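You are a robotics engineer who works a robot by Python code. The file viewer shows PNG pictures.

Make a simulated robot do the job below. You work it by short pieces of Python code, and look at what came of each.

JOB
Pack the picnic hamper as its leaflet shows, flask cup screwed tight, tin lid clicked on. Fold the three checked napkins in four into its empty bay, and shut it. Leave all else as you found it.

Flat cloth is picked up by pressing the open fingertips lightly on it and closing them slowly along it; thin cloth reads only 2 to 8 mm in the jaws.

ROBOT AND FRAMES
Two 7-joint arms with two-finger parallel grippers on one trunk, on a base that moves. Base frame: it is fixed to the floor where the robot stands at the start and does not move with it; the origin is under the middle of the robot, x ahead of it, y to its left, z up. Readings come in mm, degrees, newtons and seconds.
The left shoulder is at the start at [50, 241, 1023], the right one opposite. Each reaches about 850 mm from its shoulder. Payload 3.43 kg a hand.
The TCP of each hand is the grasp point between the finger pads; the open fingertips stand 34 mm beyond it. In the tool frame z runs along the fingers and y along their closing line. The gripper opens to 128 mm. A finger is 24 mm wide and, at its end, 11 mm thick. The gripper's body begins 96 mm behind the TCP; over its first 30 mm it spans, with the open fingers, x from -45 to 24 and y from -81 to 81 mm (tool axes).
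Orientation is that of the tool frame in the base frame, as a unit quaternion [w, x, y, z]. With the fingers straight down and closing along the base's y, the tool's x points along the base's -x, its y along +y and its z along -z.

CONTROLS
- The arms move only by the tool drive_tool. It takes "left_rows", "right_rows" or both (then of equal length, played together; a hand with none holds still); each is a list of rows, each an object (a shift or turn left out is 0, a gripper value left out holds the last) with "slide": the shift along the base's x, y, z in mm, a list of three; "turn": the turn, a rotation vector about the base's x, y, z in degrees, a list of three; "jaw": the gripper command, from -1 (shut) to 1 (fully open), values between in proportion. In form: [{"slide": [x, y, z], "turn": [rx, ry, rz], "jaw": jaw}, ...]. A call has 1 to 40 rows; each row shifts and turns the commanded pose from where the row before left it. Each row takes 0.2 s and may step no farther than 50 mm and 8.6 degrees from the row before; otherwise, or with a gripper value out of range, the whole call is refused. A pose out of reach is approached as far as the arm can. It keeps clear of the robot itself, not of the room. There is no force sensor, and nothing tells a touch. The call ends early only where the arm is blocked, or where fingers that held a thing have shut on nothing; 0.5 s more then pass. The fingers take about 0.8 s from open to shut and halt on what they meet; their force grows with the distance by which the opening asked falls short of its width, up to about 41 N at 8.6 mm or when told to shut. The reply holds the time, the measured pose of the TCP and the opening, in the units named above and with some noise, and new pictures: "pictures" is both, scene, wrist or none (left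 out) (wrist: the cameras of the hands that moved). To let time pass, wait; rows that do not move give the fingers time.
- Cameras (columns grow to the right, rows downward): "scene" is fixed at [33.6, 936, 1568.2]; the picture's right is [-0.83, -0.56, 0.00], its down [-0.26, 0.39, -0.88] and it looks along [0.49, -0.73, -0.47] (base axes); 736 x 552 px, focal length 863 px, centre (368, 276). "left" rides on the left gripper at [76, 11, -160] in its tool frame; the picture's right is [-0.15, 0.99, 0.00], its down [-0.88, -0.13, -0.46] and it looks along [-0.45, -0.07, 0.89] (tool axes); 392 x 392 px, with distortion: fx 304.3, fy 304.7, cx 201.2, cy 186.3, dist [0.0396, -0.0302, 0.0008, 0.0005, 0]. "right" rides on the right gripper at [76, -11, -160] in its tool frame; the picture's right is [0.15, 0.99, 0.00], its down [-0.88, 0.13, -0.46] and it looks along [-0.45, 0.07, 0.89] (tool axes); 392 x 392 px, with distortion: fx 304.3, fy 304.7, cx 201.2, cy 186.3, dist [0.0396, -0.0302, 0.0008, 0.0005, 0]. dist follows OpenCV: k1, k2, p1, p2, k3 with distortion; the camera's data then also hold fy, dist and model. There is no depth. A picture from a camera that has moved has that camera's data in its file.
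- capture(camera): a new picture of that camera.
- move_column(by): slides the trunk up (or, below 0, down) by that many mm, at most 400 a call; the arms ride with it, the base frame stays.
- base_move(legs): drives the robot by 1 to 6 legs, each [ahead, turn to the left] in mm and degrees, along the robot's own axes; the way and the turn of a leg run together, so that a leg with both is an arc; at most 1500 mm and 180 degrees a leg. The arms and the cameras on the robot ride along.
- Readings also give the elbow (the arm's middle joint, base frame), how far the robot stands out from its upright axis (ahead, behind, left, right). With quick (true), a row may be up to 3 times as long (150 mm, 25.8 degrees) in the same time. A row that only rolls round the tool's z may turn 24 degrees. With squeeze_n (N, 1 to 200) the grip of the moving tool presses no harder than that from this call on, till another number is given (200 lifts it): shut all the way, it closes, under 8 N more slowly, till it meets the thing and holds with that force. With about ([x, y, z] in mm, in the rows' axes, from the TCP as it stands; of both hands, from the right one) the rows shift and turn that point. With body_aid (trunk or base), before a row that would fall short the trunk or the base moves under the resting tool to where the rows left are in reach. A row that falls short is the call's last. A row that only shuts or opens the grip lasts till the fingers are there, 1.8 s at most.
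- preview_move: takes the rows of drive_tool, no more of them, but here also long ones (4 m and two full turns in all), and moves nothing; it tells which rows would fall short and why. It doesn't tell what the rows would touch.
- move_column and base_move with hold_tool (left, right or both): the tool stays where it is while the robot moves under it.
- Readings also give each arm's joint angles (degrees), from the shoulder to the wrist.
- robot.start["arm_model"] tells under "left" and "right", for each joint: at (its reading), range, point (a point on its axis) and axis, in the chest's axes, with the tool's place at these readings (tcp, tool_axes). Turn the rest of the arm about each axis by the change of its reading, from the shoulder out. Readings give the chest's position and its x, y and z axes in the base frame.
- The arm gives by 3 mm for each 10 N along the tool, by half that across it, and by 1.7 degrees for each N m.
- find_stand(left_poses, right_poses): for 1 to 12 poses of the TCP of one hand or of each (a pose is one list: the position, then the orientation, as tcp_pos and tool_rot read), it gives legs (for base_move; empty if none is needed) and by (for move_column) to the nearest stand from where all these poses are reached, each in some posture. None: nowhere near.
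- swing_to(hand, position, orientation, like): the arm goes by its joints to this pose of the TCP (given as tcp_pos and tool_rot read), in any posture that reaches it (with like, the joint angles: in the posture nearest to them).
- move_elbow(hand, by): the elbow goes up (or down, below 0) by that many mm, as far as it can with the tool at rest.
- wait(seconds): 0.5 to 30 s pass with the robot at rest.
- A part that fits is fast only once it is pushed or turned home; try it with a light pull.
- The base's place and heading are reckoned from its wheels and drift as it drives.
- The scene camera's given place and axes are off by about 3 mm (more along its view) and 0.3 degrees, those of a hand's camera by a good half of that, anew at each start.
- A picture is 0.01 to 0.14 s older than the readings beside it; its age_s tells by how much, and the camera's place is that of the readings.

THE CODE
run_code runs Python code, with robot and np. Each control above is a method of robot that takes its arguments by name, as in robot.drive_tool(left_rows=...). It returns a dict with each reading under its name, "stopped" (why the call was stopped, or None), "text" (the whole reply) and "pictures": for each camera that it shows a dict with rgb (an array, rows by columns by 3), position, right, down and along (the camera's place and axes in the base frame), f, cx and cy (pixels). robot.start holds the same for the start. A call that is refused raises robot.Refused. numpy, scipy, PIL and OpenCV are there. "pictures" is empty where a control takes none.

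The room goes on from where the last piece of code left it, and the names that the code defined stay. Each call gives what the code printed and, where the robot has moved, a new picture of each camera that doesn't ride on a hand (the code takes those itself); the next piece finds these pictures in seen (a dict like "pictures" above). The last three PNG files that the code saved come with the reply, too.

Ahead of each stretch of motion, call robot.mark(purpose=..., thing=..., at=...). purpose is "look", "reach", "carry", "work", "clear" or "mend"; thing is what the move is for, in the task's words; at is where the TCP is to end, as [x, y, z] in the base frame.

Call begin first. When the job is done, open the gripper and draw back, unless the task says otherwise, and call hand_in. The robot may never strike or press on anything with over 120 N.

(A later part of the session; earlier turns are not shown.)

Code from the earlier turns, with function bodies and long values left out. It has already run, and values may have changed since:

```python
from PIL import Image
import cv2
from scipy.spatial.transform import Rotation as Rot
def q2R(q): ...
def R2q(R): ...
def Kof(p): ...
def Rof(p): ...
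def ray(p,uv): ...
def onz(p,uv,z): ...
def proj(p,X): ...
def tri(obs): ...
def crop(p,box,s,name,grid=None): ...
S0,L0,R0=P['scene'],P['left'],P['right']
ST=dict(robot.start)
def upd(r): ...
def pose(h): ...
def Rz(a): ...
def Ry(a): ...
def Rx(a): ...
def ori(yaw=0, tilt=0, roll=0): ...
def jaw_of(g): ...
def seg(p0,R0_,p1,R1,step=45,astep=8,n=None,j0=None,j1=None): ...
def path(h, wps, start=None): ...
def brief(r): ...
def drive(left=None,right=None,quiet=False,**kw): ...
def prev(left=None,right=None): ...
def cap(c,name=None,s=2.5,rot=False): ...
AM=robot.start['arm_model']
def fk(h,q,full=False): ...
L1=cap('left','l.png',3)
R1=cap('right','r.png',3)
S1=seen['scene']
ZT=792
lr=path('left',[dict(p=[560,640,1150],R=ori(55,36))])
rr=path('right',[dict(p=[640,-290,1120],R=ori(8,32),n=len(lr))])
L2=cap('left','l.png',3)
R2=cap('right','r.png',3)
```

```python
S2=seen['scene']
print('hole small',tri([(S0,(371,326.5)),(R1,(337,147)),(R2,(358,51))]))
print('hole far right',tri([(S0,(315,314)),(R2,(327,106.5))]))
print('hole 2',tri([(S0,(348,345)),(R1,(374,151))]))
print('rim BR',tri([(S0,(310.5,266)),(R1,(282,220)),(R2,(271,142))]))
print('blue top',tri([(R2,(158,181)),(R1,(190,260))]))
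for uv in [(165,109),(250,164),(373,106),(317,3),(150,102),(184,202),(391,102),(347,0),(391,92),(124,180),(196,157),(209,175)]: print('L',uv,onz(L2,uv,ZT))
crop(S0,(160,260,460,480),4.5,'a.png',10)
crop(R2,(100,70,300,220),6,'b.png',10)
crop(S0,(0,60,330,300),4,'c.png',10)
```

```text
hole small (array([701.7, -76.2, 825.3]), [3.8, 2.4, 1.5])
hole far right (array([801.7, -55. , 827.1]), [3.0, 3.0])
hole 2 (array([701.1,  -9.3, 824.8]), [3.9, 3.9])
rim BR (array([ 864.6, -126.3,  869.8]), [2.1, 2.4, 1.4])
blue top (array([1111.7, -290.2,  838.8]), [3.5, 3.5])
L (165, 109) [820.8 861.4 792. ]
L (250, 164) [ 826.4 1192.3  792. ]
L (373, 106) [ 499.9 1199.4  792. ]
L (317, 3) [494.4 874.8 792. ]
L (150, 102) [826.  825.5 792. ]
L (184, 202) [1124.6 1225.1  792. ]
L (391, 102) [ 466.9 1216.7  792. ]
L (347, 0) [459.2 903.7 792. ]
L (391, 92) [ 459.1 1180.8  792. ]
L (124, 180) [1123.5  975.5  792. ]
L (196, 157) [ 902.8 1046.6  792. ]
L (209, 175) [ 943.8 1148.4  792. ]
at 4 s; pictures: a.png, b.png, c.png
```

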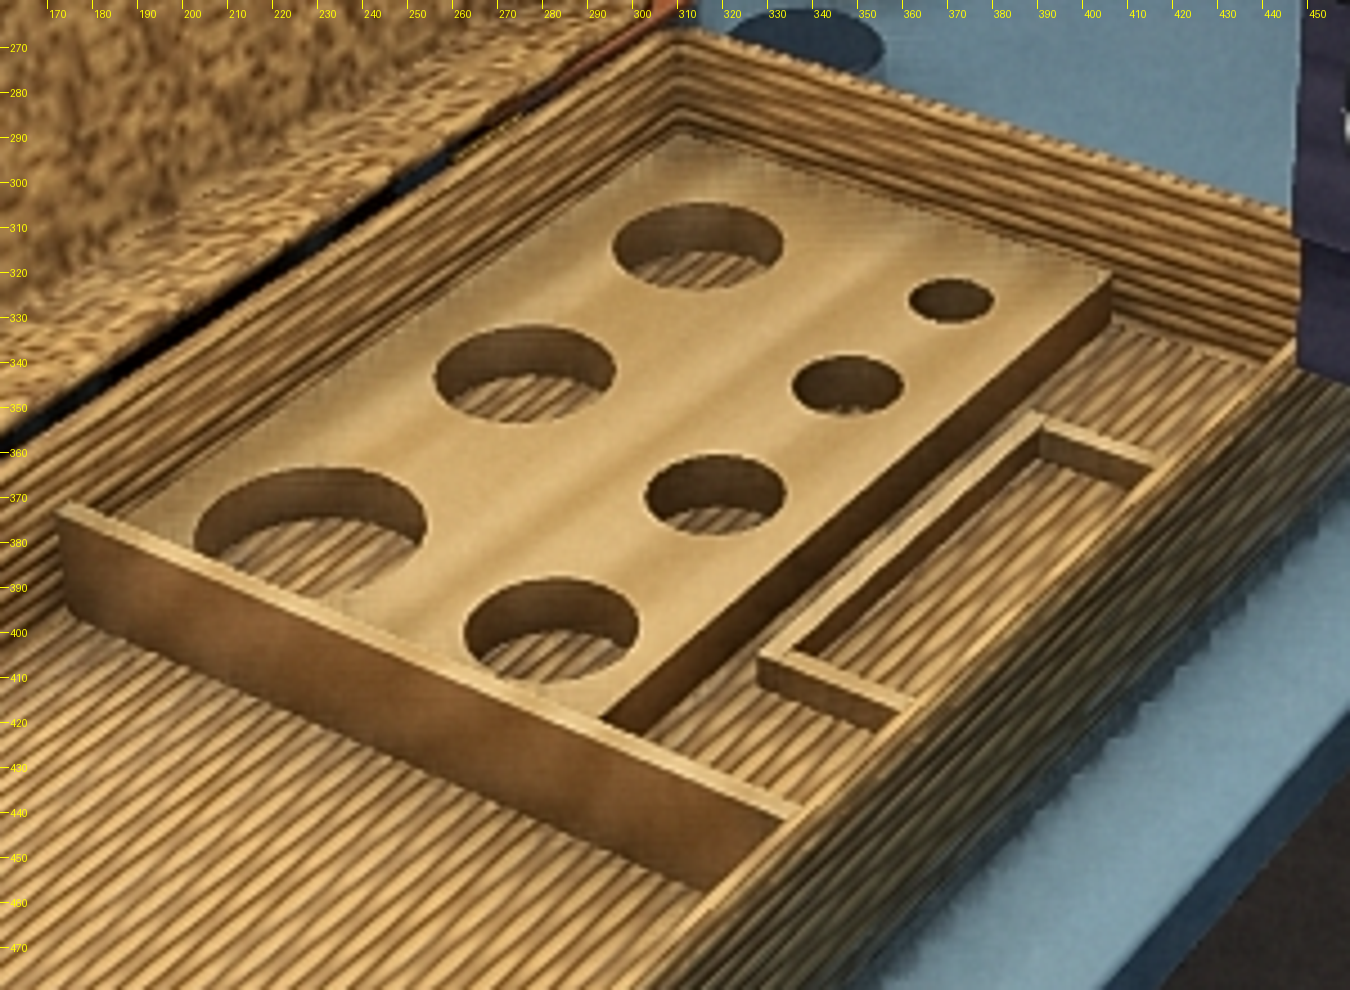

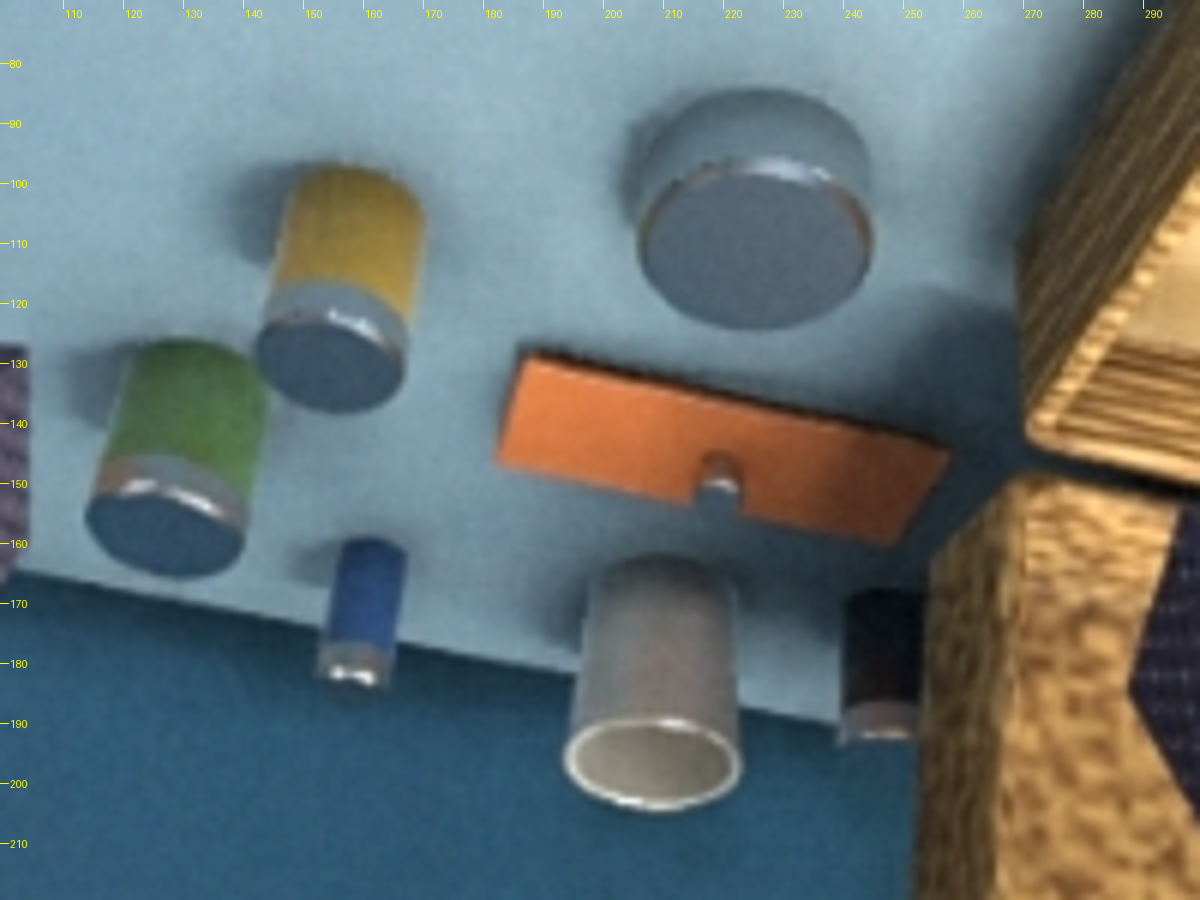

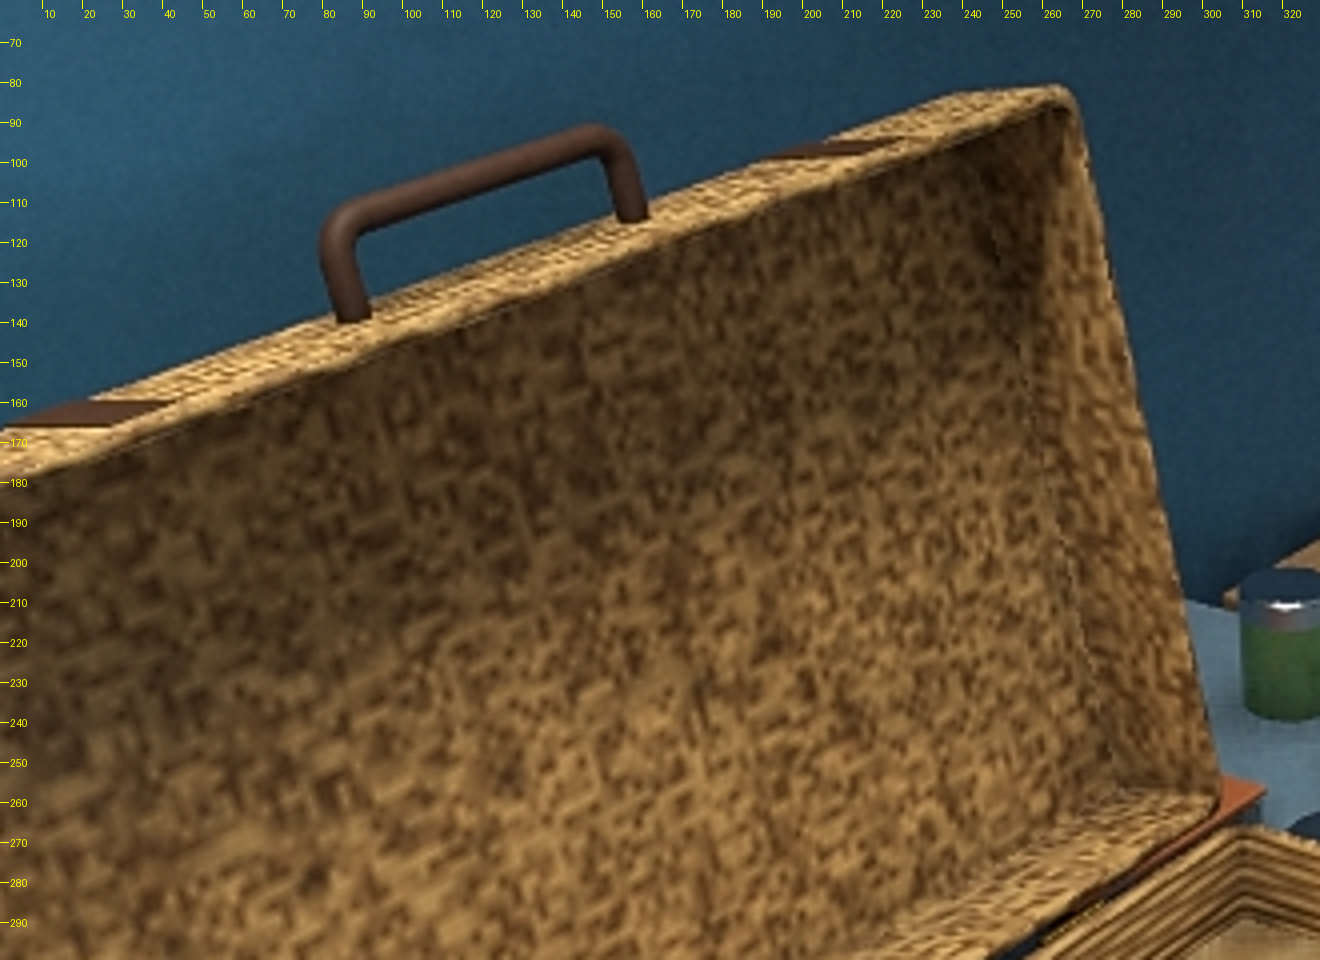

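```python
def fs(left=None,right=None):
    a={}
    if left: a['left_poses']=[list(map(float,p))+R2q(R) for p,R in left]
    if right: a['right_poses']=[list(map(float,p))+R2q(R) for p,R in right]
    try:
        r=robot.find_stand(**a); print(r['text']); return r
    except robot.Refused as e: print('refused',e)
for t in (0,15,30,45,60):
    print(t); fs(right=[([1110,-290,835],ori(0,t))])
print('black'); fs(right=[([1075,-95,835],ori(60,45))])
print('leaflet'); fs(left=[([1040,430,930],ori(-90,20))])
o,v=ray(S0,(266,83)); print(o+v*(-126-o[1])/v[1]); o,v=ray(S0,(238,83)); print(o+v*(-126-o[1])/v[1]); o,v=ray(S0,(303,259)); print(o+v*(-126-o[1])/v[1])
for uv in [(48,438),(310,266),(462,343),(240,546)]: print(onz(S0,uv,868))
```

```text
0
legs: None
by: None
15
legs: [[0.0, -26.6], [335.4, 0.0], [0.0, 116.6]]
by: 0.0
30
legs: [[0.0, -26.6], [335.4, 0.0], [0.0, 116.6]]
by: 0.0
45
legs: [[0.0, -33.7], [270.4, 0.0], [0.0, 93.7]]
by: 0.0
60
legs: [[0.0, -26.6], [335.4, 0.0], [0.0, 41.6]]
by: 0.0
black
legs: [[0.0, -26.6], [335.4, 0.0], [0.0, 116.6]]
by: 0.0
leaflet
legs: [[0.0, 60.3], [604.7, 0.0], [0.0, -150.3]]
by: 0.0
[ 944.3 -126.  1184.5]
[1005.4 -126.  1175.1]
[ 882.  -126.   880.7]
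[859.5 435.9 868. ]
[ 870.7 -130.8  868. ]
[527.8 -56.9 868. ]
[533.2 439.7 868. ]
at 4 s; pictures: scene
```

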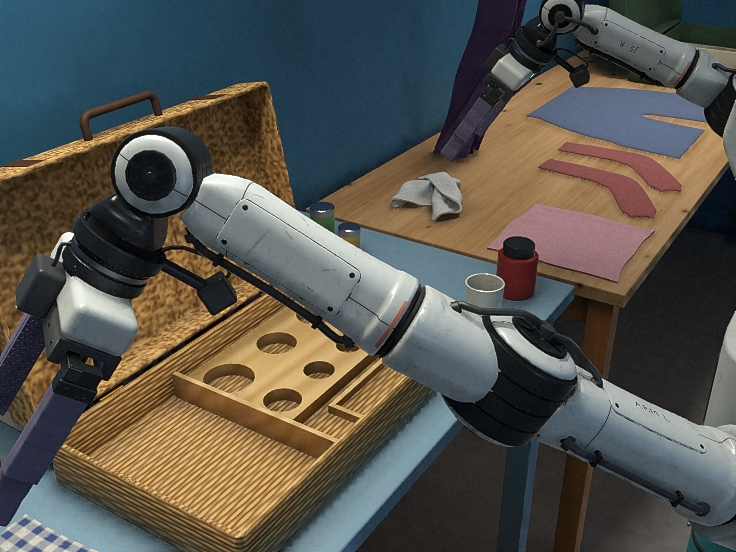

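```python
from scipy.optimize import least_squares
LIM={h:np.array(AM[h]['range']) for h in AM}
def chest_of(b,zc=1023.5): return np.array([b[0],b[1],zc]),Rz(b[2])
def chest_now(): return np.array(ST['chest position'],float),np.array(ST['chest axes'],float).T
def ik(h,p,R,ch,q0,it=80,pull=0.0):
    c,Rc=ch; pl=Rc.T@(np.array(p,float)-c); Rl=Rc.T@R; q=np.array(q0,float); lo,hi=LIM[h][:,0]+2,LIM[h][:,1]-2
    for k in range(it):
        pf,Rf,pts,ax=fk(h,q,True)
        e=np.r_[pl-pf,200*Rot.from_matrix(Rl@Rf.T).as_rotvec()]
        if np.linalg.norm(e)<0.3: break
        J=np.vstack([np.cross(ax,pf-pts).T,200*ax.T])
        free=np.ones(7)
        for _ in range(3):
            Jf=J*free; dq=Jf.T@np.linalg.solve(Jf@Jf.T+100*np.eye(6),e)
            bad=((q<=lo+1e-6)&(dq<0))|((q>=hi-1e-6)&(dq>0))
            if not bad.any(): break
            free[bad]=0
        dq=np.degrees(dq); m=np.abs(dq).max()
        if m>15:dq*=15/m
        q=np.clip(q+dq,lo,hi)
    return q,float(np.linalg.norm(e))
def boxpts(lo,hi,d=18):
    g=[np.linspace(a,b,max(2,int(np.ceil((b-a)/d))+1)) for a,b in zip(lo,hi)]
    G=np.array(np.meshgrid(*g)).reshape(3,-1).T
    return G[np.any(np.isclose(G,lo)|np.isclose(G,hi),axis=1)]
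def grip_pts(h,g=128):
    s=1 if h=='left' else -1; w=max(62,g/2+17)
    P_=[boxpts([-45,-w,-126],[24,w,-96]),boxpts([-72,-30,-180],[0,30,-120]),boxpts([-35,-58,-165],[35,58,-126]),boxpts([-36,-36,-275],[36,36,-165]),boxpts([60,s*11-22,-198],[108,s*11+22,-152])]
    for t in(1,-1):
        P_.append(boxpts([-12,g/2,-5],[12,g/2+11,34],10)*[1,t,1]);P_.append(boxpts([-13,g/2,-96],[13,g/2+17,-5],12)*[1,t,1])
    return np.vstack(P_)
def sd_box(X,c,R,half):
    d=np.abs((X-c)@R)-half
    return np.linalg.norm(np.maximum(d,0),axis=1)+np.minimum(d.max(axis=1),0)
RH=Rz(1.1)
lidR=RH@Ry(11.5); lid_c=np.array([875,153,878.])+lidR@np.array([32,0,160])
OBS={'lid':(lid_c,lidR,np.array([33,284,162.])),'body':(np.array([700,153,830.]),RH,np.array([167,284,39.])),'table':(np.array([812,385,767.]),RH,np.array([336,840,25.])),'wall':(np.array([1255,385,1000.]),RH,np.array([100,2000,1000.])),'handle':(lid_c+lidR@[0,0,185],lidR,np.array([8,65,25.]))}
def clear(h,p,R,g=128,q=None,ch=None,obs=None):
    X=grip_pts(h,g)@R.T+p; out={}
    for k in (obs or OBS): out[k]=sd_box(X,*OBS[k]).min()
    if q is not None:
        _,_,pts,_=fk(h,q,True); c,Rc=ch; W=pts@Rc.T+c
        A=np.vstack([np.linspace(W[1],W[3],8),np.linspace(W[3],W[5],10)])
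        for k in (obs or OBS): out[k]=min(out[k],sd_box(A,*OBS[k]).min()-52)
    return {k:round(float(v)) for k,v in out.items()}
CAM={'left':(np.array([76,11,-160.]),np.array([[-0.15,0.99,0],[-0.88,-0.13,-0.46],[-0.45,-0.07,0.89]])),'right':(np.array([76,-11,-160.]),np.array([[0.15,0.99,0],[-0.88,0.13,-0.46],[-0.45,0.07,0.89]]))}
for h,p_ in(('left',L2),('right',R2)):
    p,R=pose(h); CAM[h]=(R.T@(p_['position']-p),Rof(p_)@R); print(CAM[h][0],np.round(CAM[h][1],4).tolist())
def vcam(h,p,R):
    t,M=CAM[h]; A=M@R.T
    return dict(position=np.array(p)+R@t,right=A[0],down=A[1],along=A[2],f=304.3,fy=304.7,cx=201.2,cy=186.3,dist=L2['dist'])
print('tin near top right',onz(L1,(124,207),835),onz(L1,(149,209),835),'far',onz(L1,(121,245),835),onz(L1,(144,246),835),'bottom',onz(L1,(127,193),792),onz(L1,(150,195),792), onz(S0,(3,474),792))
crop(L1,(90,170,180,260),10,'a.png',10)
```

```text
[  76.1   10.3 -160. ] [[-0.1457, 0.9893, 0.0014], [-0.8819, -0.1292, -0.4534], [-0.4484, -0.0672, 0.8913]]
[  75.4  -11.1 -158.5] [[0.149, 0.9888, 0.0009], [-0.8809, 0.1332, -0.4541], [-0.4492, 0.0669, 0.8909]]
tin near top right [933.4 463.6 835. ] [930.3 517.2 835. ] far [1085.5  466.4  835. ] [1080.7  523.2  835. ] bottom [935.5 465.1 792. ] [932.4 516.7 792. ] [936.5 464.2 792. ]
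at 4 s; pictures: a.png
```

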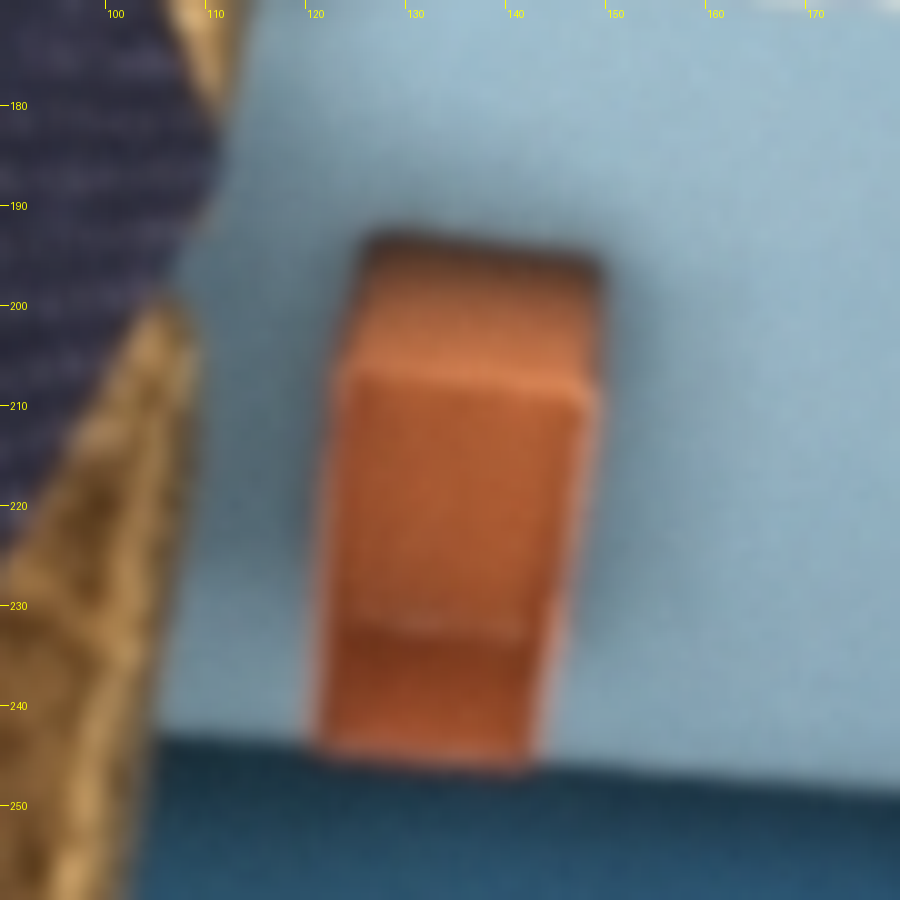

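```python
from PIL import ImageDraw
def overlay(p,box,s,name,pts=(),lines=(),grid=None):
    crop(p,box,s,name,grid); im=Image.open(name); d=ImageDraw.Draw(im)
    f=lambda X:(proj(p,X)+.5-np.array(box[:2]))*s
    for X,c in pts:
        for u in f(X): d.ellipse([u[0]-1.5,u[1]-1.5,u[0]+1.5,u[1]+1.5],fill=c)
    for X,c in lines: d.line([tuple(u) for u in f(X)],fill=c,width=1)
    im.save(name)
def boxlines(lo,hi,R=np.eye(3),t=np.zeros(3),c='lime'):
    L=[];b=[lo,hi]
    for ax in range(3):
        o=[a for a in range(3) if a!=ax]
        for i in(0,1):
            for j in(0,1):
                X=np.zeros((2,3));X[:,ax]=[lo[ax],hi[ax]];X[:,o[0]]=b[i][o[0]];X[:,o[1]]=b[j][o[1]]
                L.append((X@R.T+t,c))
    return L
def griplines(h,p,R,g=128):
    s=1 if h=='left' else -1
    return boxlines([-45,-81,-126],[24,81,-96],R,p)+boxlines([-12,g/2,0],[12,g/2+11,34],R,p,'red')+boxlines([-12,-g/2-11,0],[12,-g/2,34],R,p,'red')+boxlines([-72,-30,-180],[0,30,-126],R,p,'yellow')+boxlines([60,s*11-22,-198],[108,s*11+22,-152],R,p,'cyan')
overlay(S0,(590,30,736,290),5,'a.png',lines=griplines('right',np.array(robot.start['right_tcp_pos']),q2R(robot.start['right_tool_rot'])))
overlay(S1,(80,90,320,480),3,'b.png',lines=griplines('left',np.array([519.7,519.2,1139.5]),ori(22,20)))
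overlay(S2,(0,110,280,540),3,'c.png',lines=griplines('left',*pose('left')))
```

```text
at 4 s; pictures: a.png, b.png, c.png
```

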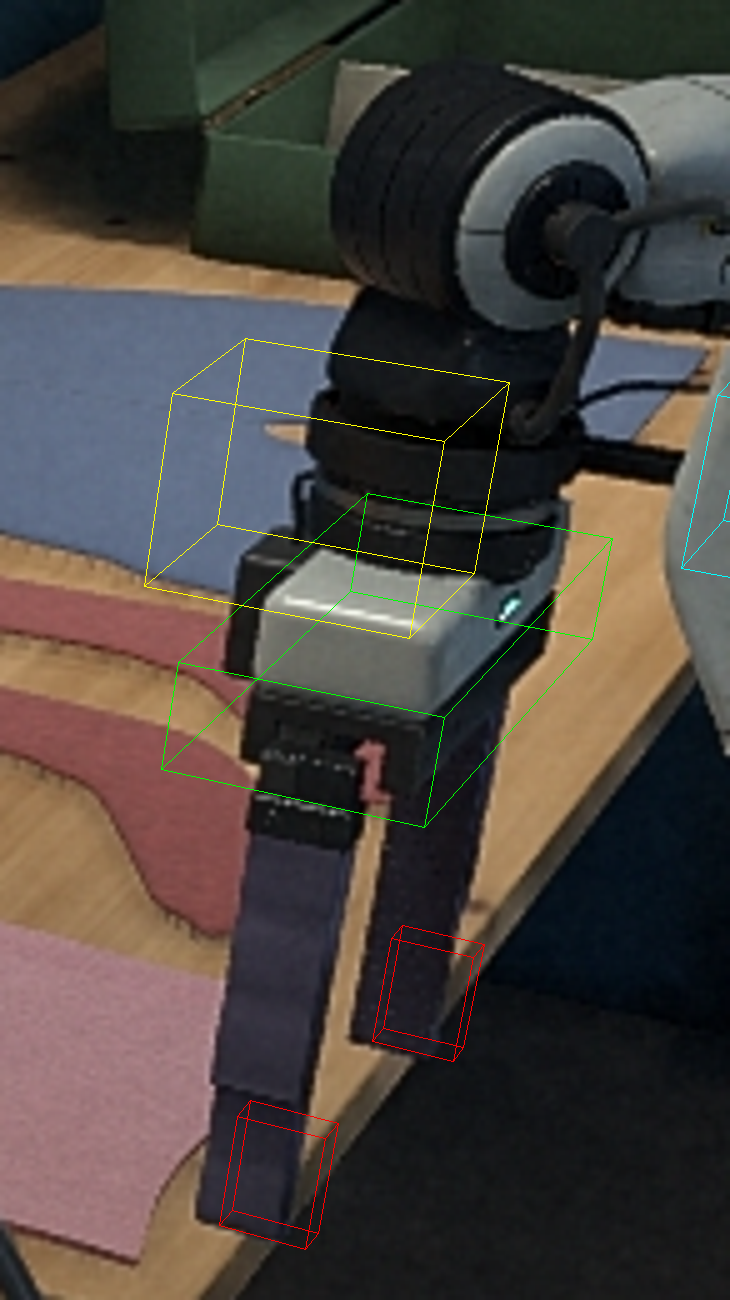

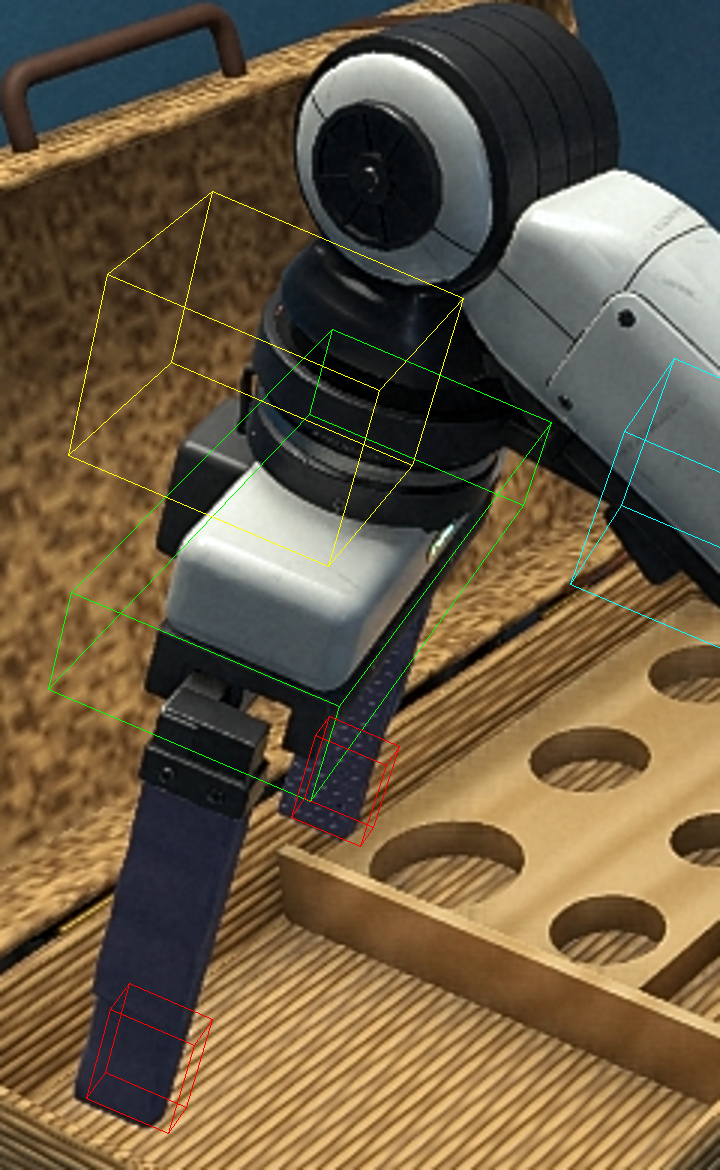

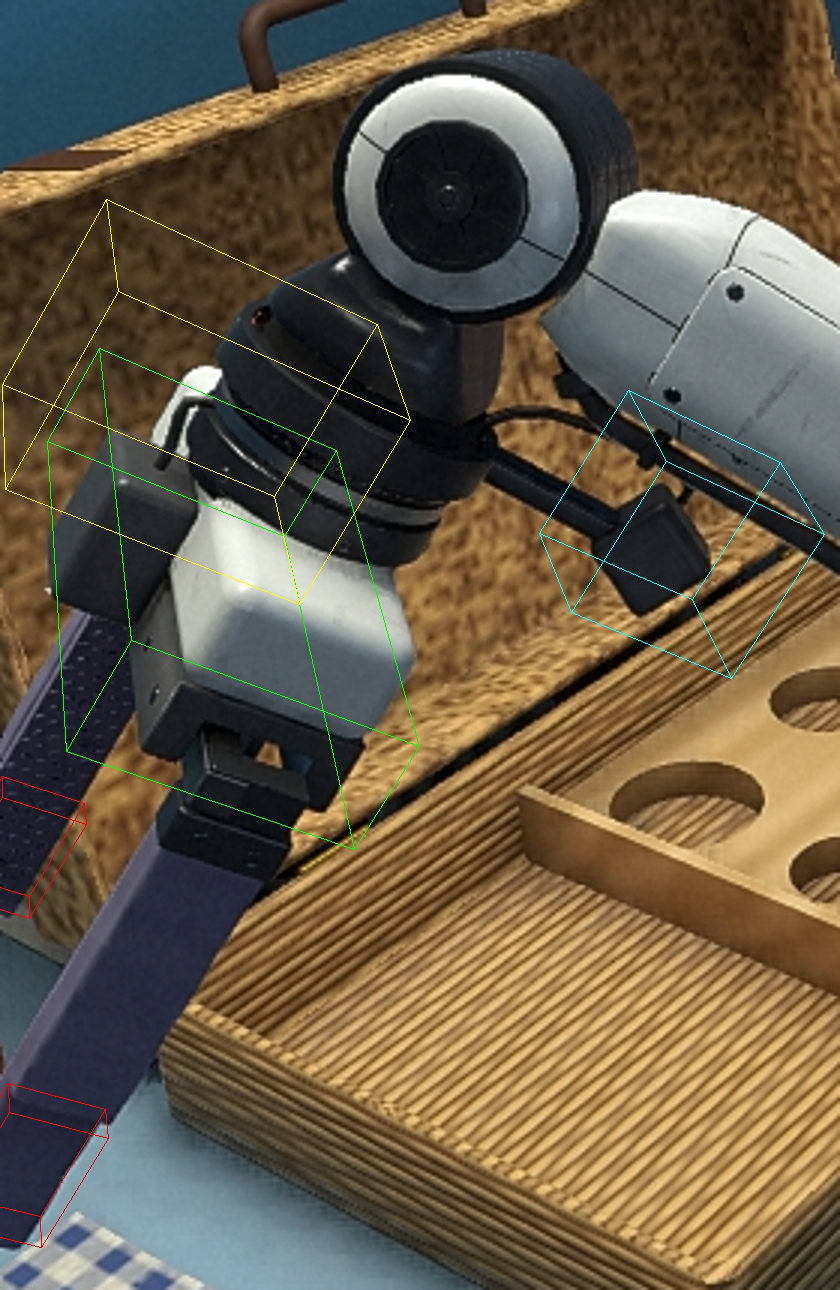

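```python
from functools import lru_cache
@lru_cache(None)
def grip_pts(h,g=128):
    s=1 if h=='left' else -1
    P_=[boxpts([-24,-81,-138],[24,81,-96]),boxpts([-46,-22,-140],[-24,22,-105]),boxpts([-33,-33,-275],[33,33,-138]),boxpts([66,s*11-18,-192],[102,s*11+18,-154])]
    for t in(1,-1):
        P_.append(boxpts([-12,g/2,-5],[12,g/2+11,34],10)*[1,t,1]);P_.append(boxpts([-14,g/2,-96],[14,g/2+17,-5],12)*[1,t,1])
    return np.vstack(P_)
maskL=np.zeros((392,392),np.uint8)
cv2.fillPoly(maskL,[np.array([(0,238),(55,188),(92,156),(104,156),(113,185),(62,278),(362,243),(297,163),(297,126),(315,125),(340,146),(391,172),(391,391),(0,391)])],1)
def visible(h,p,R,X):
    c=vcam(h,p,R); uv=proj(c,X); ok=(uv>2).all(1)&(uv<389).all(1)&((X-c['position'])@c['along']>0)
    u=np.clip(uv.astype(int),0,391); ok&=maskL[u[:,1],u[:,0]]==0
    for t in np.linspace(.1,.9,12): ok&=sd_box(X*t+(1-t)*c['position'],*OBS['lid'])>0
    return ok,uv,c
GX=np.array([[x,y,792.] for x in np.linspace(950,1130,7) for y in np.linspace(130,390,8)])
rng=np.random.default_rng(0)
def evalview(b,N=2500):
    ch=chest_of(b); sh=ch[0]+ch[1]@[50,241,0]; res=[]
    for i in range(N):
        p=np.array([rng.uniform(980,1080),rng.uniform(400,560),rng.uniform(890,1050)]); yaw=rng.uniform(-110,-40); tilt=rng.uniform(5,50); roll=rng.uniform(-60,60)
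        R=ori(yaw,tilt,roll); W=p-236*R[:,2]
        if np.linalg.norm(W-sh)>590: continue
        ok,uv,c=visible('left',p,R,GX)
        if ok.mean()<0.8: continue
        cl=clear('left',p,R)
        if min(cl.values())<25: continue
        res.append((round(ok.mean(),2),round(np.linalg.norm(c['position']-[1040,270,792])),p.round().tolist(),round(yaw),round(tilt),round(roll),cl['lid']))
    res.sort(key=lambda r:r[1]-300*r[0])
    for r in res[:6]: print(r)
for b in [(265,130,-45),(265,200,-45),(265,300,-45)]:
    print(b); evalview(b,9000)
```

```text
(265, 130, -45)
(np.float64(0.93), 380, [1039.0, 448.0, 891.0], -61, 47, 42, 27)
(np.float64(0.96), 395, [1008.0, 459.0, 899.0], -68, 40, 52, 32)
(np.float64(1.0), 432, [983.0, 492.0, 904.0], -50, 46, 56, 35)
(np.float64(0.93), 411, [1048.0, 464.0, 925.0], -52, 41, 56, 45)
(np.float64(0.96), 424, [1022.0, 491.0, 905.0], -52, 40, 30, 27)
(np.float64(0.88), 406, [997.0, 470.0, 908.0], -68, 35, 60, 41)
(265, 200, -45)
(np.float64(0.98), 397, [1003.0, 456.0, 912.0], -74, 48, 59, 31)
(np.float64(0.98), 403, [999.0, 457.0, 927.0], -78, 42, 59, 30)
(np.float64(0.93), 389, [996.0, 448.0, 921.0], -84, 33, 53, 25)
(np.float64(0.98), 404, [1016.0, 470.0, 897.0], -57, 48, 55, 38)
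(np.float64(0.91), 389, [983.0, 452.0, 918.0], -85, 37, 55, 26)
(np.float64(1.0), 418, [1029.0, 474.0, 920.0], -65, 41, 60, 57)
(265, 300, -45)
(np.float64(0.96), 374, [1022.0, 446.0, 894.0], -84, 43, 58, 52)
(np.float64(1.0), 387, [1045.0, 442.0, 915.0], -84, 45, 23, 25)
(np.float64(0.95), 372, [1060.0, 457.0, 899.0], -63, 43, -28, 25)
(np.float64(0.98), 382, [1040.0, 445.0, 898.0], -66, 45, 60, 47)
(np.float64(0.91), 363, [1010.0, 432.0, 902.0], -91, 39, 48, 26)
(np.float64(0.98), 389, [1002.0, 463.0, 897.0], -83, 44, 56, 43)
at 4 s; pictures: none, as the robot has not moved
```

```python
B1=(265,300,-45); ch=chest_of(B1); sh=ch[0]+ch[1]@[50,241,0]; res=[]
for i in range(40000):
    p=np.array([rng.uniform(990,1090),rng.uniform(380,520),rng.uniform(890,1030)]); yaw=rng.uniform(-100,-30); tilt=rng.uniform(25,70); roll=rng.uniform(60,240)
    R=ori(yaw,tilt,roll); W=p-236*R[:,2]
    if np.linalg.norm(W-sh)>585: continue
    c=vcam('left',p,R)
    if c['position'][0]<985: continue
    ok,uv,c=visible('left',p,R,GX)
    if ok.mean()<0.85: continue
    cl=clear('left',p,R)
    if min(cl.values())<30: continue
    v=c['position']-[1040,270,792]; d=np.linalg.norm(v)
    res.append((float(round(ok.mean(),2)),round(d/304*d/v[2],2),round(d),p.round().tolist(),round(yaw),round(tilt),round(roll),cl['lid']))
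res.sort(key=lambda r:r[1]-2*r[0])
for r in res[:10]:
    q,e=ik('left',r[3],ori(*r[4:7]),ch,[120,20,-100,50,-60,80,-60]); print(r,q,round(e,1),clear('left',np.array(r[3]),ori(*r[4:7]),128,q,ch))
for t in (20,25,30):
  for roll in (0,180):
    p=np.array([934,500,838.]);R=ori(-90,t,roll)
    q,e=ik('left',p,R,ch,[120,20,-100,50,-60,80,-100 if roll else 90]); print(t,roll,q,round(e,1),clear('left',p,R,30,q,ch))
```

```text
(1.0, np.float64(1.91), 384, [1054.0, 427.0, 927.0], -70, 40, 77, 37) [ 128.3   86.  -114.2   57.4  -63.2   79.1   48.9] 0.2 {'lid': 38, 'body': 109, 'table': 60, 'wall': 31, 'handle': 251}
(0.96, np.float64(1.83), 366, [1058.0, 406.0, 923.0], -70, 54, 98, 32) [ 118.5   91.2 -109.5   61.7  -49.1   67.3   20.7] 0.0 {'lid': 33, 'body': 107, 'table': 50, 'wall': 37, 'handle': 247}
(0.96, np.float64(1.83), 391, [1058.0, 446.0, 923.0], -78, 51, 131, 33) [ 117.5   84.4 -110.9   42.6  -43.7   82.7  -26.9] 0.1 {'lid': 32, 'body': 109, 'table': 59, 'wall': 31, 'handle': 274}
(1.0, np.float64(1.94), 382, [1038.0, 439.0, 918.0], -78, 48, 98, 33) [ 122.4   89.4 -111.    54.3  -52.    81.    13.4] 0.2 {'lid': 33, 'body': 108, 'table': 47, 'wall': 37, 'handle': 266}
(1.0, np.float64(1.96), 425, [1061.0, 443.0, 968.0], -57, 38, 82, 30) [ 135.3   86.9 -111.2   62.2  -76.6   81.7   61.9] 0.1 {'lid': 32, 'body': 110, 'table': 102, 'wall': 33, 'handle': 241}
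(0.95, np.float64(1.88), 424, [1060.0, 484.0, 943.0], -69, 42, 142, 36) [ 128.6   86.5 -109.2   47.   -64.3   86.1  -23.5] 0.1 {'lid': 36, 'body': 109, 'table': 89, 'wall': 32, 'handle': 286}
(0.95, np.float64(1.88), 387, [1057.0, 410.0, 950.0], -74, 41, 61, 30) [ 128.9   80.9 -115.7   51.4  -58.5   82.    60.6] 0.1 {'lid': 31, 'body': 111, 'table': 85, 'wall': 28, 'handle': 244}
(1.0, np.float64(1.98), 430, [1054.0, 449.0, 971.0], -75, 56, 119, 30) [ 122.9   87.7 -105.4   47.   -48.6   83.4   -7.7] 0.0 {'lid': 29, 'body': 109, 'table': 101, 'wall': 35, 'handle': 243}
(0.93, np.float64(1.85), 412, [1059.0, 470.0, 936.0], -70, 42, 132, 34) [ 127.5   86.5 -110.3   49.1  -62.6   84.2  -13.1] 0.1 {'lid': 34, 'body': 109, 'table': 76, 'wall': 36, 'handle': 277}
(1.0, np.float64(1.99), 391, [1042.0, 446.0, 919.0], -74, 48, 100, 35) [ 123.6   91.5 -110.1   57.1  -55.2   78.8   15.8] 0.2 {'lid': 35, 'body': 108, 'table': 48, 'wall': 41, 'handle': 271}
20 0 [ 131.5  103.9 -112.8   82.   -83.5   97.5  117.2] 0.0 {'lid': 54, 'body': 59, 'table': 10, 'wall': 136, 'handle': 332}
20 180 [ 132.3  103.9 -113.3   81.9  -83.8   97.7  -62.8] 0.0 {'lid': 18, 'body': 59, 'table': 10, 'wall': 136, 'handle': 284}
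25 0 [ 129.8  105.3 -111.3   80.2  -79.5   95.7  114.5] 0.0 {'lid': 54, 'body': 58, 'table': 10, 'wall': 136, 'handle': 352}
25 180 [ 130.5  105.4 -111.7   80.2  -79.7   95.9  -65.5] 0.0 {'lid': 34, 'body': 58, 'table': 10, 'wall': 136, 'handle': 300}
30 0 [ 128.1  106.5 -110.3   78.3  -75.    93.8  111.6] 0.0 {'lid': 55, 'body': 57, 'table': 11, 'wall': 136, 'handle': 370}
30 180 [ 128.6  106.6 -110.6   78.3  -75.2   93.9  -68.4] 0.0 {'lid': 50, 'body': 57, 'table': 11, 'wall': 136, 'handle': 315}
at 4 s; pictures: none, as the robot has not moved
```

```python
def rows_from(poses,start,gaps=None):
    p,R=start; rows=[]
    for i,(p1,R1) in enumerate(poses):
        r={'slide':[float(x) for x in np.array(p1)-p],'turn':[float(x) for x in Rot.from_matrix(R1@R.T).as_rotvec(degrees=True)]}
        if gaps is not None and gaps[i] is not None: r['jaw']=jaw_of(gaps[i])
        rows.append(r); p,R=np.array(p1,float),R1
    return rows
from scipy.interpolate import PchipInterpolator
def flow(h,keys,start=None,step=46,astep=8.2,n=None,gap=None,a0=None):
    # keys: [(p,(yaw,tilt,roll))...]; smooth path through them; a0 = angles of the start
    p0,R0_=start if start is not None else pose(h)
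    K=np.array([np.r_[p0,a0 if a0 is not None else ANG[h]]]+[np.r_[p,a] for p,a in keys],float)
    E=R0_@ori(*K[0,3:]).T; ev=Rot.from_matrix(E).as_rotvec()
    cost=lambda A,B:max(np.linalg.norm(A[:3]-B[:3])/step,np.degrees(Rot.from_matrix(ori(*A[3:])@ori(*B[3:]).T).magnitude())/astep,1e-6)
    t=np.r_[0,np.cumsum([max(np.linalg.norm(K[i+1,:3]-K[i,:3])/step,np.abs(K[i+1,3:]-K[i,3:]).max()/astep,1e-3) for i in range(len(K)-1)])]
    f=PchipInterpolator(t,K); T=np.linspace(0,t[-1],300); D=f(T)
    s=np.r_[0,np.cumsum([cost(D[i],D[i+1]) for i in range(len(D)-1)])]
    N=max(int(np.ceil(s[-1]-1e-6)),n or 1)
    tt=np.interp(np.linspace(0,s[-1],N+1)[1:],s,T); Q=f(tt)
    poses=[(Q[i,:3],Rot.from_rotvec(ev*(1-(i+1)/N)).as_matrix()@ori(*Q[i,3:])) for i in range(N)]
    PLAN[h]=poses; PANG[h]=tuple(K[-1,3:])
    return rows_from(poses,(p0,R0_),None if gap is None else [gap]*N)
PLAN={};PANG={};ANG={'left':(55,36,0),'right':(8,32,0)}
def go(left=None,right=None,**kw):
    r=drive(left,right,**kw)
    if left is not None: ANG['left']=PANG['left']
    if right is not None: ANG['right']=PANG['right']
    return r
pv=np.array([1040,470,950.]);av=(-72,45,130);R=ori(*av)
print(visible('left',pv,R,GX)[0].mean(),clear('left',pv,R),vcam('left',pv,R)['position'])
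lr=flow('left',[([420,380,1080],(-15,25,-218))])
rr=flow('right',[([400,-270,1080],(0,15,170))])
n=max(len(lr),len(rr));print(len(lr),len(rr))
lr=flow('left',[([420,380,1080],(-15,25,-218))],n=n)
rr=flow('right',[([400,-270,1080],(0,15,170))],n=n)
r=prev(lr,rr)
```

```text
0.9464285714285714 {'lid': 18, 'body': 169, 'table': 88, 'wall': 54, 'handle': 266} [1066.6  555.4 1103.3]
20 22
every row is in reach
at 4 s; pictures: scene
```

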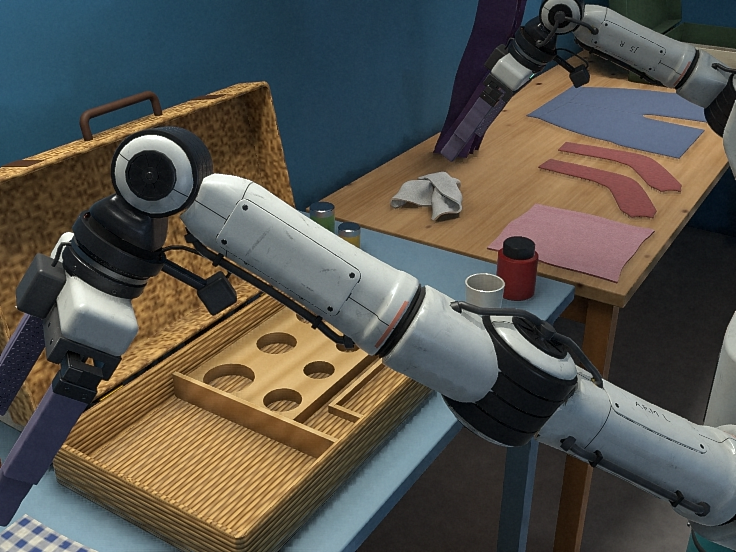

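```python
POSES={'S0':{h:(np.array(robot.start[h+'_tcp_pos']),q2R(robot.start[h+'_tool_rot'])) for h in('left','right')},'S2':{h:pose(h) for h in('left','right')}}
robot.mark(purpose='reach',thing='leaflet and tin',at=[830,272,1080])
go(lr,rr)
S3=cap('scene'); POSES['S3']={h:pose(h) for h in('left','right')}
L3=cap('left');R3=cap('right')
def base(legs,**kw):
    h0=ST['robot x, y, heading'][2]
    r=upd(robot.base_move(legs=[[float(a),float(b)] for a,b in legs],**kw)); dh=ST['robot x, y, heading'][2]-h0
    for h in ANG:
        if kw.get('hold_tool') not in (h,'both'): ANG[h]=(ANG[h][0]+dh,)+tuple(ANG[h][1:])
    brief(r); return r
def legs_to(x,y,hd,back=False):
    x0,y0,h0=ST['robot x, y, heading']; a=np.degrees(np.arctan2(y-y0,x-x0)); d=np.hypot(x-x0,y-y0)
    if back: a+=180; d=-d
    w=lambda v:(v+180)%360-180
    return [[0,w(a-h0)],[d,0],[0,w(hd-a)]]
lg=legs_to(260,300,-45); print(lg)
r=base(lg); print(r['text'])
L4=cap('left','l.png',2.5);R4=cap('right','r.png',2.5)
```

```text
t 9.5 stopped: None
  left [ 419.7  380.7 1079.7] z [0.4, -0.11, -0.91] y [0.34, -0.9, 0.26] gap 128.0 q [148.5, 71.9, -106.9, 100.7, -71.0, 100.8, 54.5] elb [115.0, 530.0, 1118.0]
  right [ 399.6 -269.3 1080.3] z [0.26, -0.01, -0.97] y [0.17, -0.98, 0.05] gap 128.0 q [-14.9, 132.4, 49.5, 104.2, -52.9, 91.0, 32.7] elb [119.0, -460.0, 1232.0]
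  base [-0.6, -2.4, 0.0] chest [0.1, -0.0, 1022.9]
[[0, np.float64(49.24614114670922)], [np.float64(399.1968436748968), 0], [0, np.float64(-94.24614114670922)]]
t 18.2 stopped: None
  left [ 823.4  274.4 1079.1] z [0.21, -0.37, -0.91] y [-0.41, -0.87, 0.26] gap 128.0 q [148.3, 72.1, -106.6, 101.1, -71.2, 100.7, 54.7] elb [717.0, 597.0, 1116.0]
  right [ 344.8 -166.4 1080. ] z [0.18, -0.19, -0.96] y [-0.59, -0.81, 0.05] gap 128.0 q [-14.8, 132.4, 49.4, 104.3, -53.0, 90.8, 32.7] elb [12.0, -99.0, 1232.0]
  base [262.4, 307.0, -45.6] chest [258.0, 308.0, 1022.9]
clock: 18.2
left_tcp_pos: [823.4, 274.4, 1079.1]
left_tool_rot: [0.163, 0.958, -0.191, 0.14]
left_finger_gap: 128.0
left_joint angles: [148.3, 72.1, -106.6, 101.1, -71.2, 100.7, 54.7]
left_elbow: [717.0, 597.0, 1116.0]
right_tcp_pos: [344.8, -166.4, 1080.0]
right_tool_rot: [0.064, 0.944, -0.304, 0.116]
right_finger_gap: 128.0
right_joint angles: [-14.8, 132.4, 49.4, 104.3, -53.0, 90.8, 32.7]
right_elbow: [12.0, -99.0, 1232.0]
trunk travel left (down, up): [-194.0, 207.0]
robot x, y, heading: [262.4, 307.0, -45.6]
stands out: [470.0, 280.0, 590.0, 530.0]
chest position: [258.0, 308.0, 1022.9]
chest axes: [[0.6991, -0.715, 0.0], [0.715, 0.6991, -0.0001], [0.0, 0.0, 1.0]]
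at 18 s; pictures: scene, l.png, r.png
```

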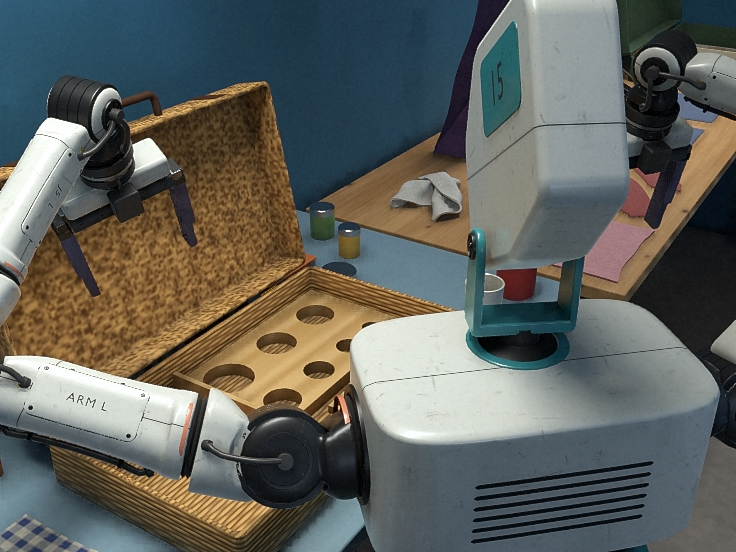

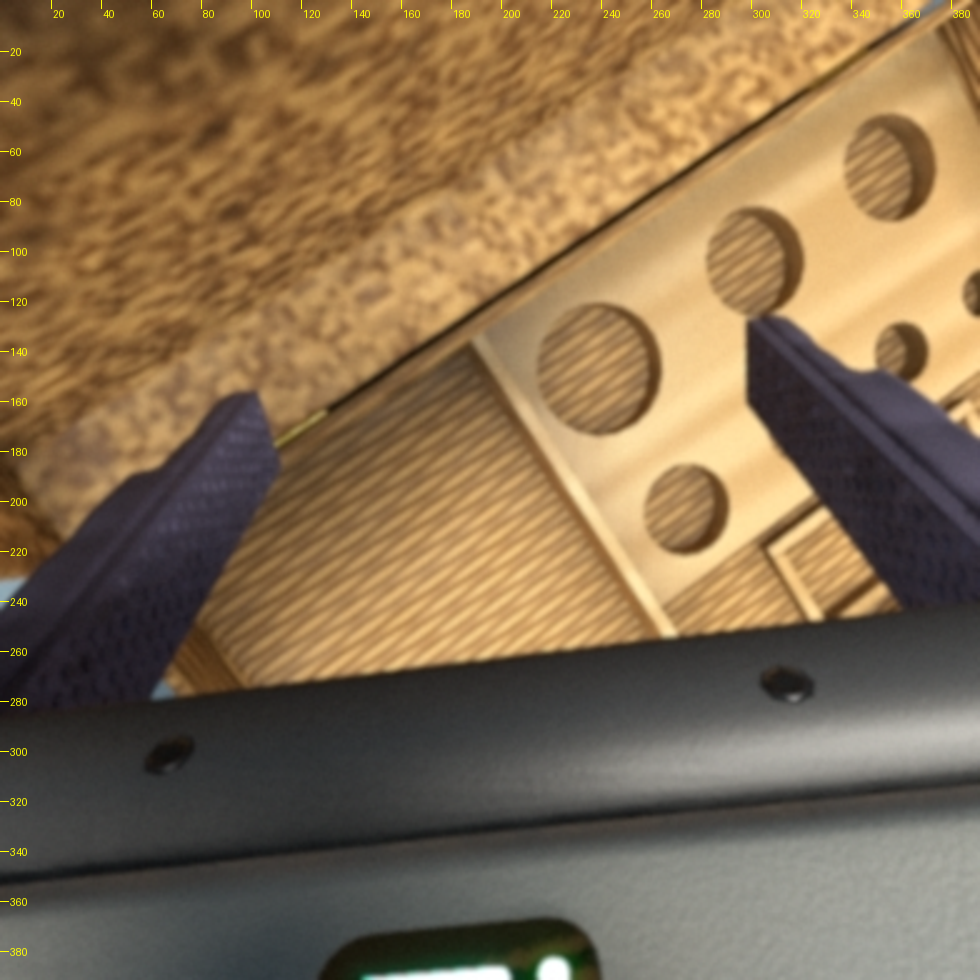

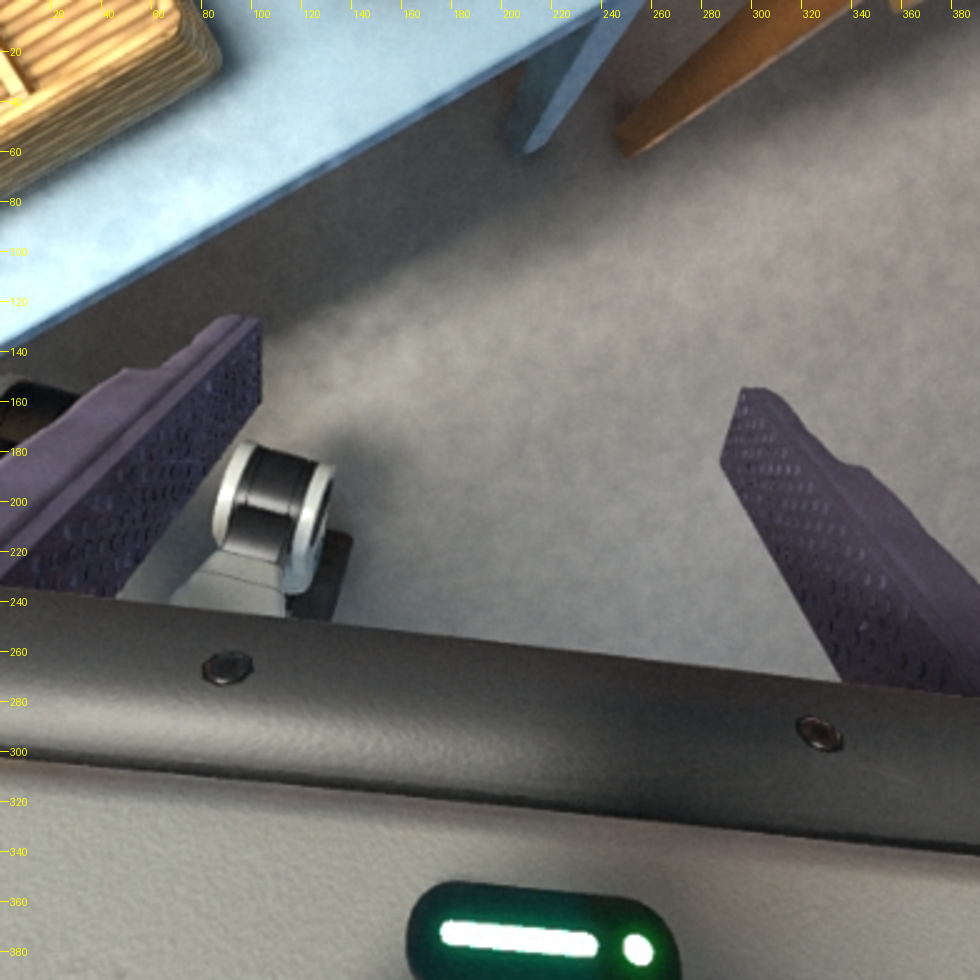

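```python
from scipy.ndimage import map_coordinates,gaussian_filter
def circ(c,r,n=72):
    a=np.linspace(0,2*np.pi,n+1); return np.c_[c[0]+r*np.cos(a),c[1]+r*np.sin(a),np.full(n+1,c[2])]
def onzs(p,UV,z): return np.array([onz(p,tuple(u),z) for u in UV])
def fitc(X,r=None):
    c0=X[:,:2].mean(0); r0=np.linalg.norm(X[:,:2]-c0,axis=1).mean()
    if r is None:
        s=least_squares(lambda v:np.linalg.norm(X[:,:2]-v[:2],axis=1)-v[2],np.r_[c0,r0],loss='cauchy',f_scale=0.5); return s.x,np.median(np.abs(s.fun))
    s=least_squares(lambda v:np.linalg.norm(X[:,:2]-v[:2],axis=1)-r,c0,loss='cauchy',f_scale=0.5); return np.r_[s.x,r],np.median(np.abs(s.fun))
def edges(p,c,r,w=4,sign=1,arc=(0,360),ch=None,n=72):
    I=p['rgb'].astype(float); I=gaussian_filter(I.mean(2) if ch is None else I@np.array(ch,float),0.6)
    UV=[]
    for a in np.radians(np.linspace(*arc,n,endpoint=False)):
        rr=np.linspace(r-w,r+w,41); X=np.c_[c[0]+rr*np.cos(a),c[1]+rr*np.sin(a),np.full(41,c[2])]
        uv=proj(p,X)
        if (uv<1).any() or (uv[:,0]>I.shape[1]-2).any() or (uv[:,1]>I.shape[0]-2).any(): continue
        v=map_coordinates(I,[uv[:,1],uv[:,0]],order=3); g=np.gradient(v); g=g*sign if sign else np.abs(g)
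        k=g.argmax()
        if 0<k<40: UV.append(uv[k])
    return np.array(UV)
def fit_circle(p,c,r,w=4,sign=1,arc=(0,360),ch=None,fix=False):
    c=np.array(c,float)
    for ww in(w,min(w,3),min(w,2.5)):
        UV=edges(p,c,r,ww,sign,arc,ch); v,e=fitc(onzs(p,UV,c[2]),r if fix else None); c[:2]=v[:2]; r=v[2]
    return c,r,e,UV
ZH=826
HS={'flask':((228,379),37),'t1':((276,343),31),'t2':((315,314),31),'green':((282,400),26),'yellow':((318.5,369.5),22),'black':((348,345),18),'blue':((371,326.5),14)}
HOLE0={}
for k,(uv,r) in HS.items():
    c,r,e,UV=fit_circle(S0,onz(S0,uv,ZH),r,5); HOLE0[k]=(c,r,UV); print('S0',k,c,round(r,1),round(e,2))
for k,uv in {'flask':(238.5,147),'t1':(301.5,104),'t2':(355,66),'green':(274,203),'black':(360,140)}.items():
    c,r,e,UV=fit_circle(L4,onz(L4,uv,ZH),HOLE0[k][1],4); print('L4',k,c,round(r,1),round(e,2))
for k,uv in {'blue':(337,147),'black':(374,151)}.items():
    c,r,e,UV=fit_circle(R1,onz(R1,uv,ZH),HOLE0[k][1],4); print('R1',k,c,round(r,1),round(e,2))
for k,uv in {'blue':(358,51),'t2':(327,106.5)}.items():
    c,r,e,UV=fit_circle(R2,onz(R2,uv,ZH),HOLE0[k][1],4); print('R2',k,c,round(r,1),round(e,2))
print(clear('left',*pose('left')))
S4=seen['scene']
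overlay(S4,(20,60,260,320),4,'a.png',lines=griplines('left',*pose('left'))[:36])
```

```text
S0 flask [802.5 162.9 826. ] 38.3 0.24
S0 t1 [805.   47.3 826. ] 32.1 0.24
S0 t2 [807.5 -58.4 826. ] 32.0 0.24
S0 green [701.2 161.1 826. ] 28.0 0.15
S0 yellow [703.2  70.6 826. ] 23.8 0.14
S0 black [705.2  -9.9 826. ] 19.6 0.24
S0 blue [706.6 -78.1 826. ] 15.5 0.14
L4 flask [786.  164.3 826. ] 38.4 0.13
L4 t1 [787.   47.9 826. ] 32.0 0.15
L4 t2 [787.9 -58.2 826. ] 32.0 0.13
L4 green [684.8 163.4 826. ] 27.8 0.12
L4 black [686.2  -8.8 826. ] 19.2 0.12
R1 blue [699.3 -78.7 826. ] 15.2 0.12
R1 black [697.  -11.2 826. ] 19.3 0.19
R2 blue [700.5 -76.2 826. ] 15.4 0.12
R2 t2 [800.9 -55.4 826. ] 32.0 0.24
{'lid': 30, 'body': 156, 'table': 233, 'wall': 271, 'handle': 116}
at 18 s; pictures: a.png
```

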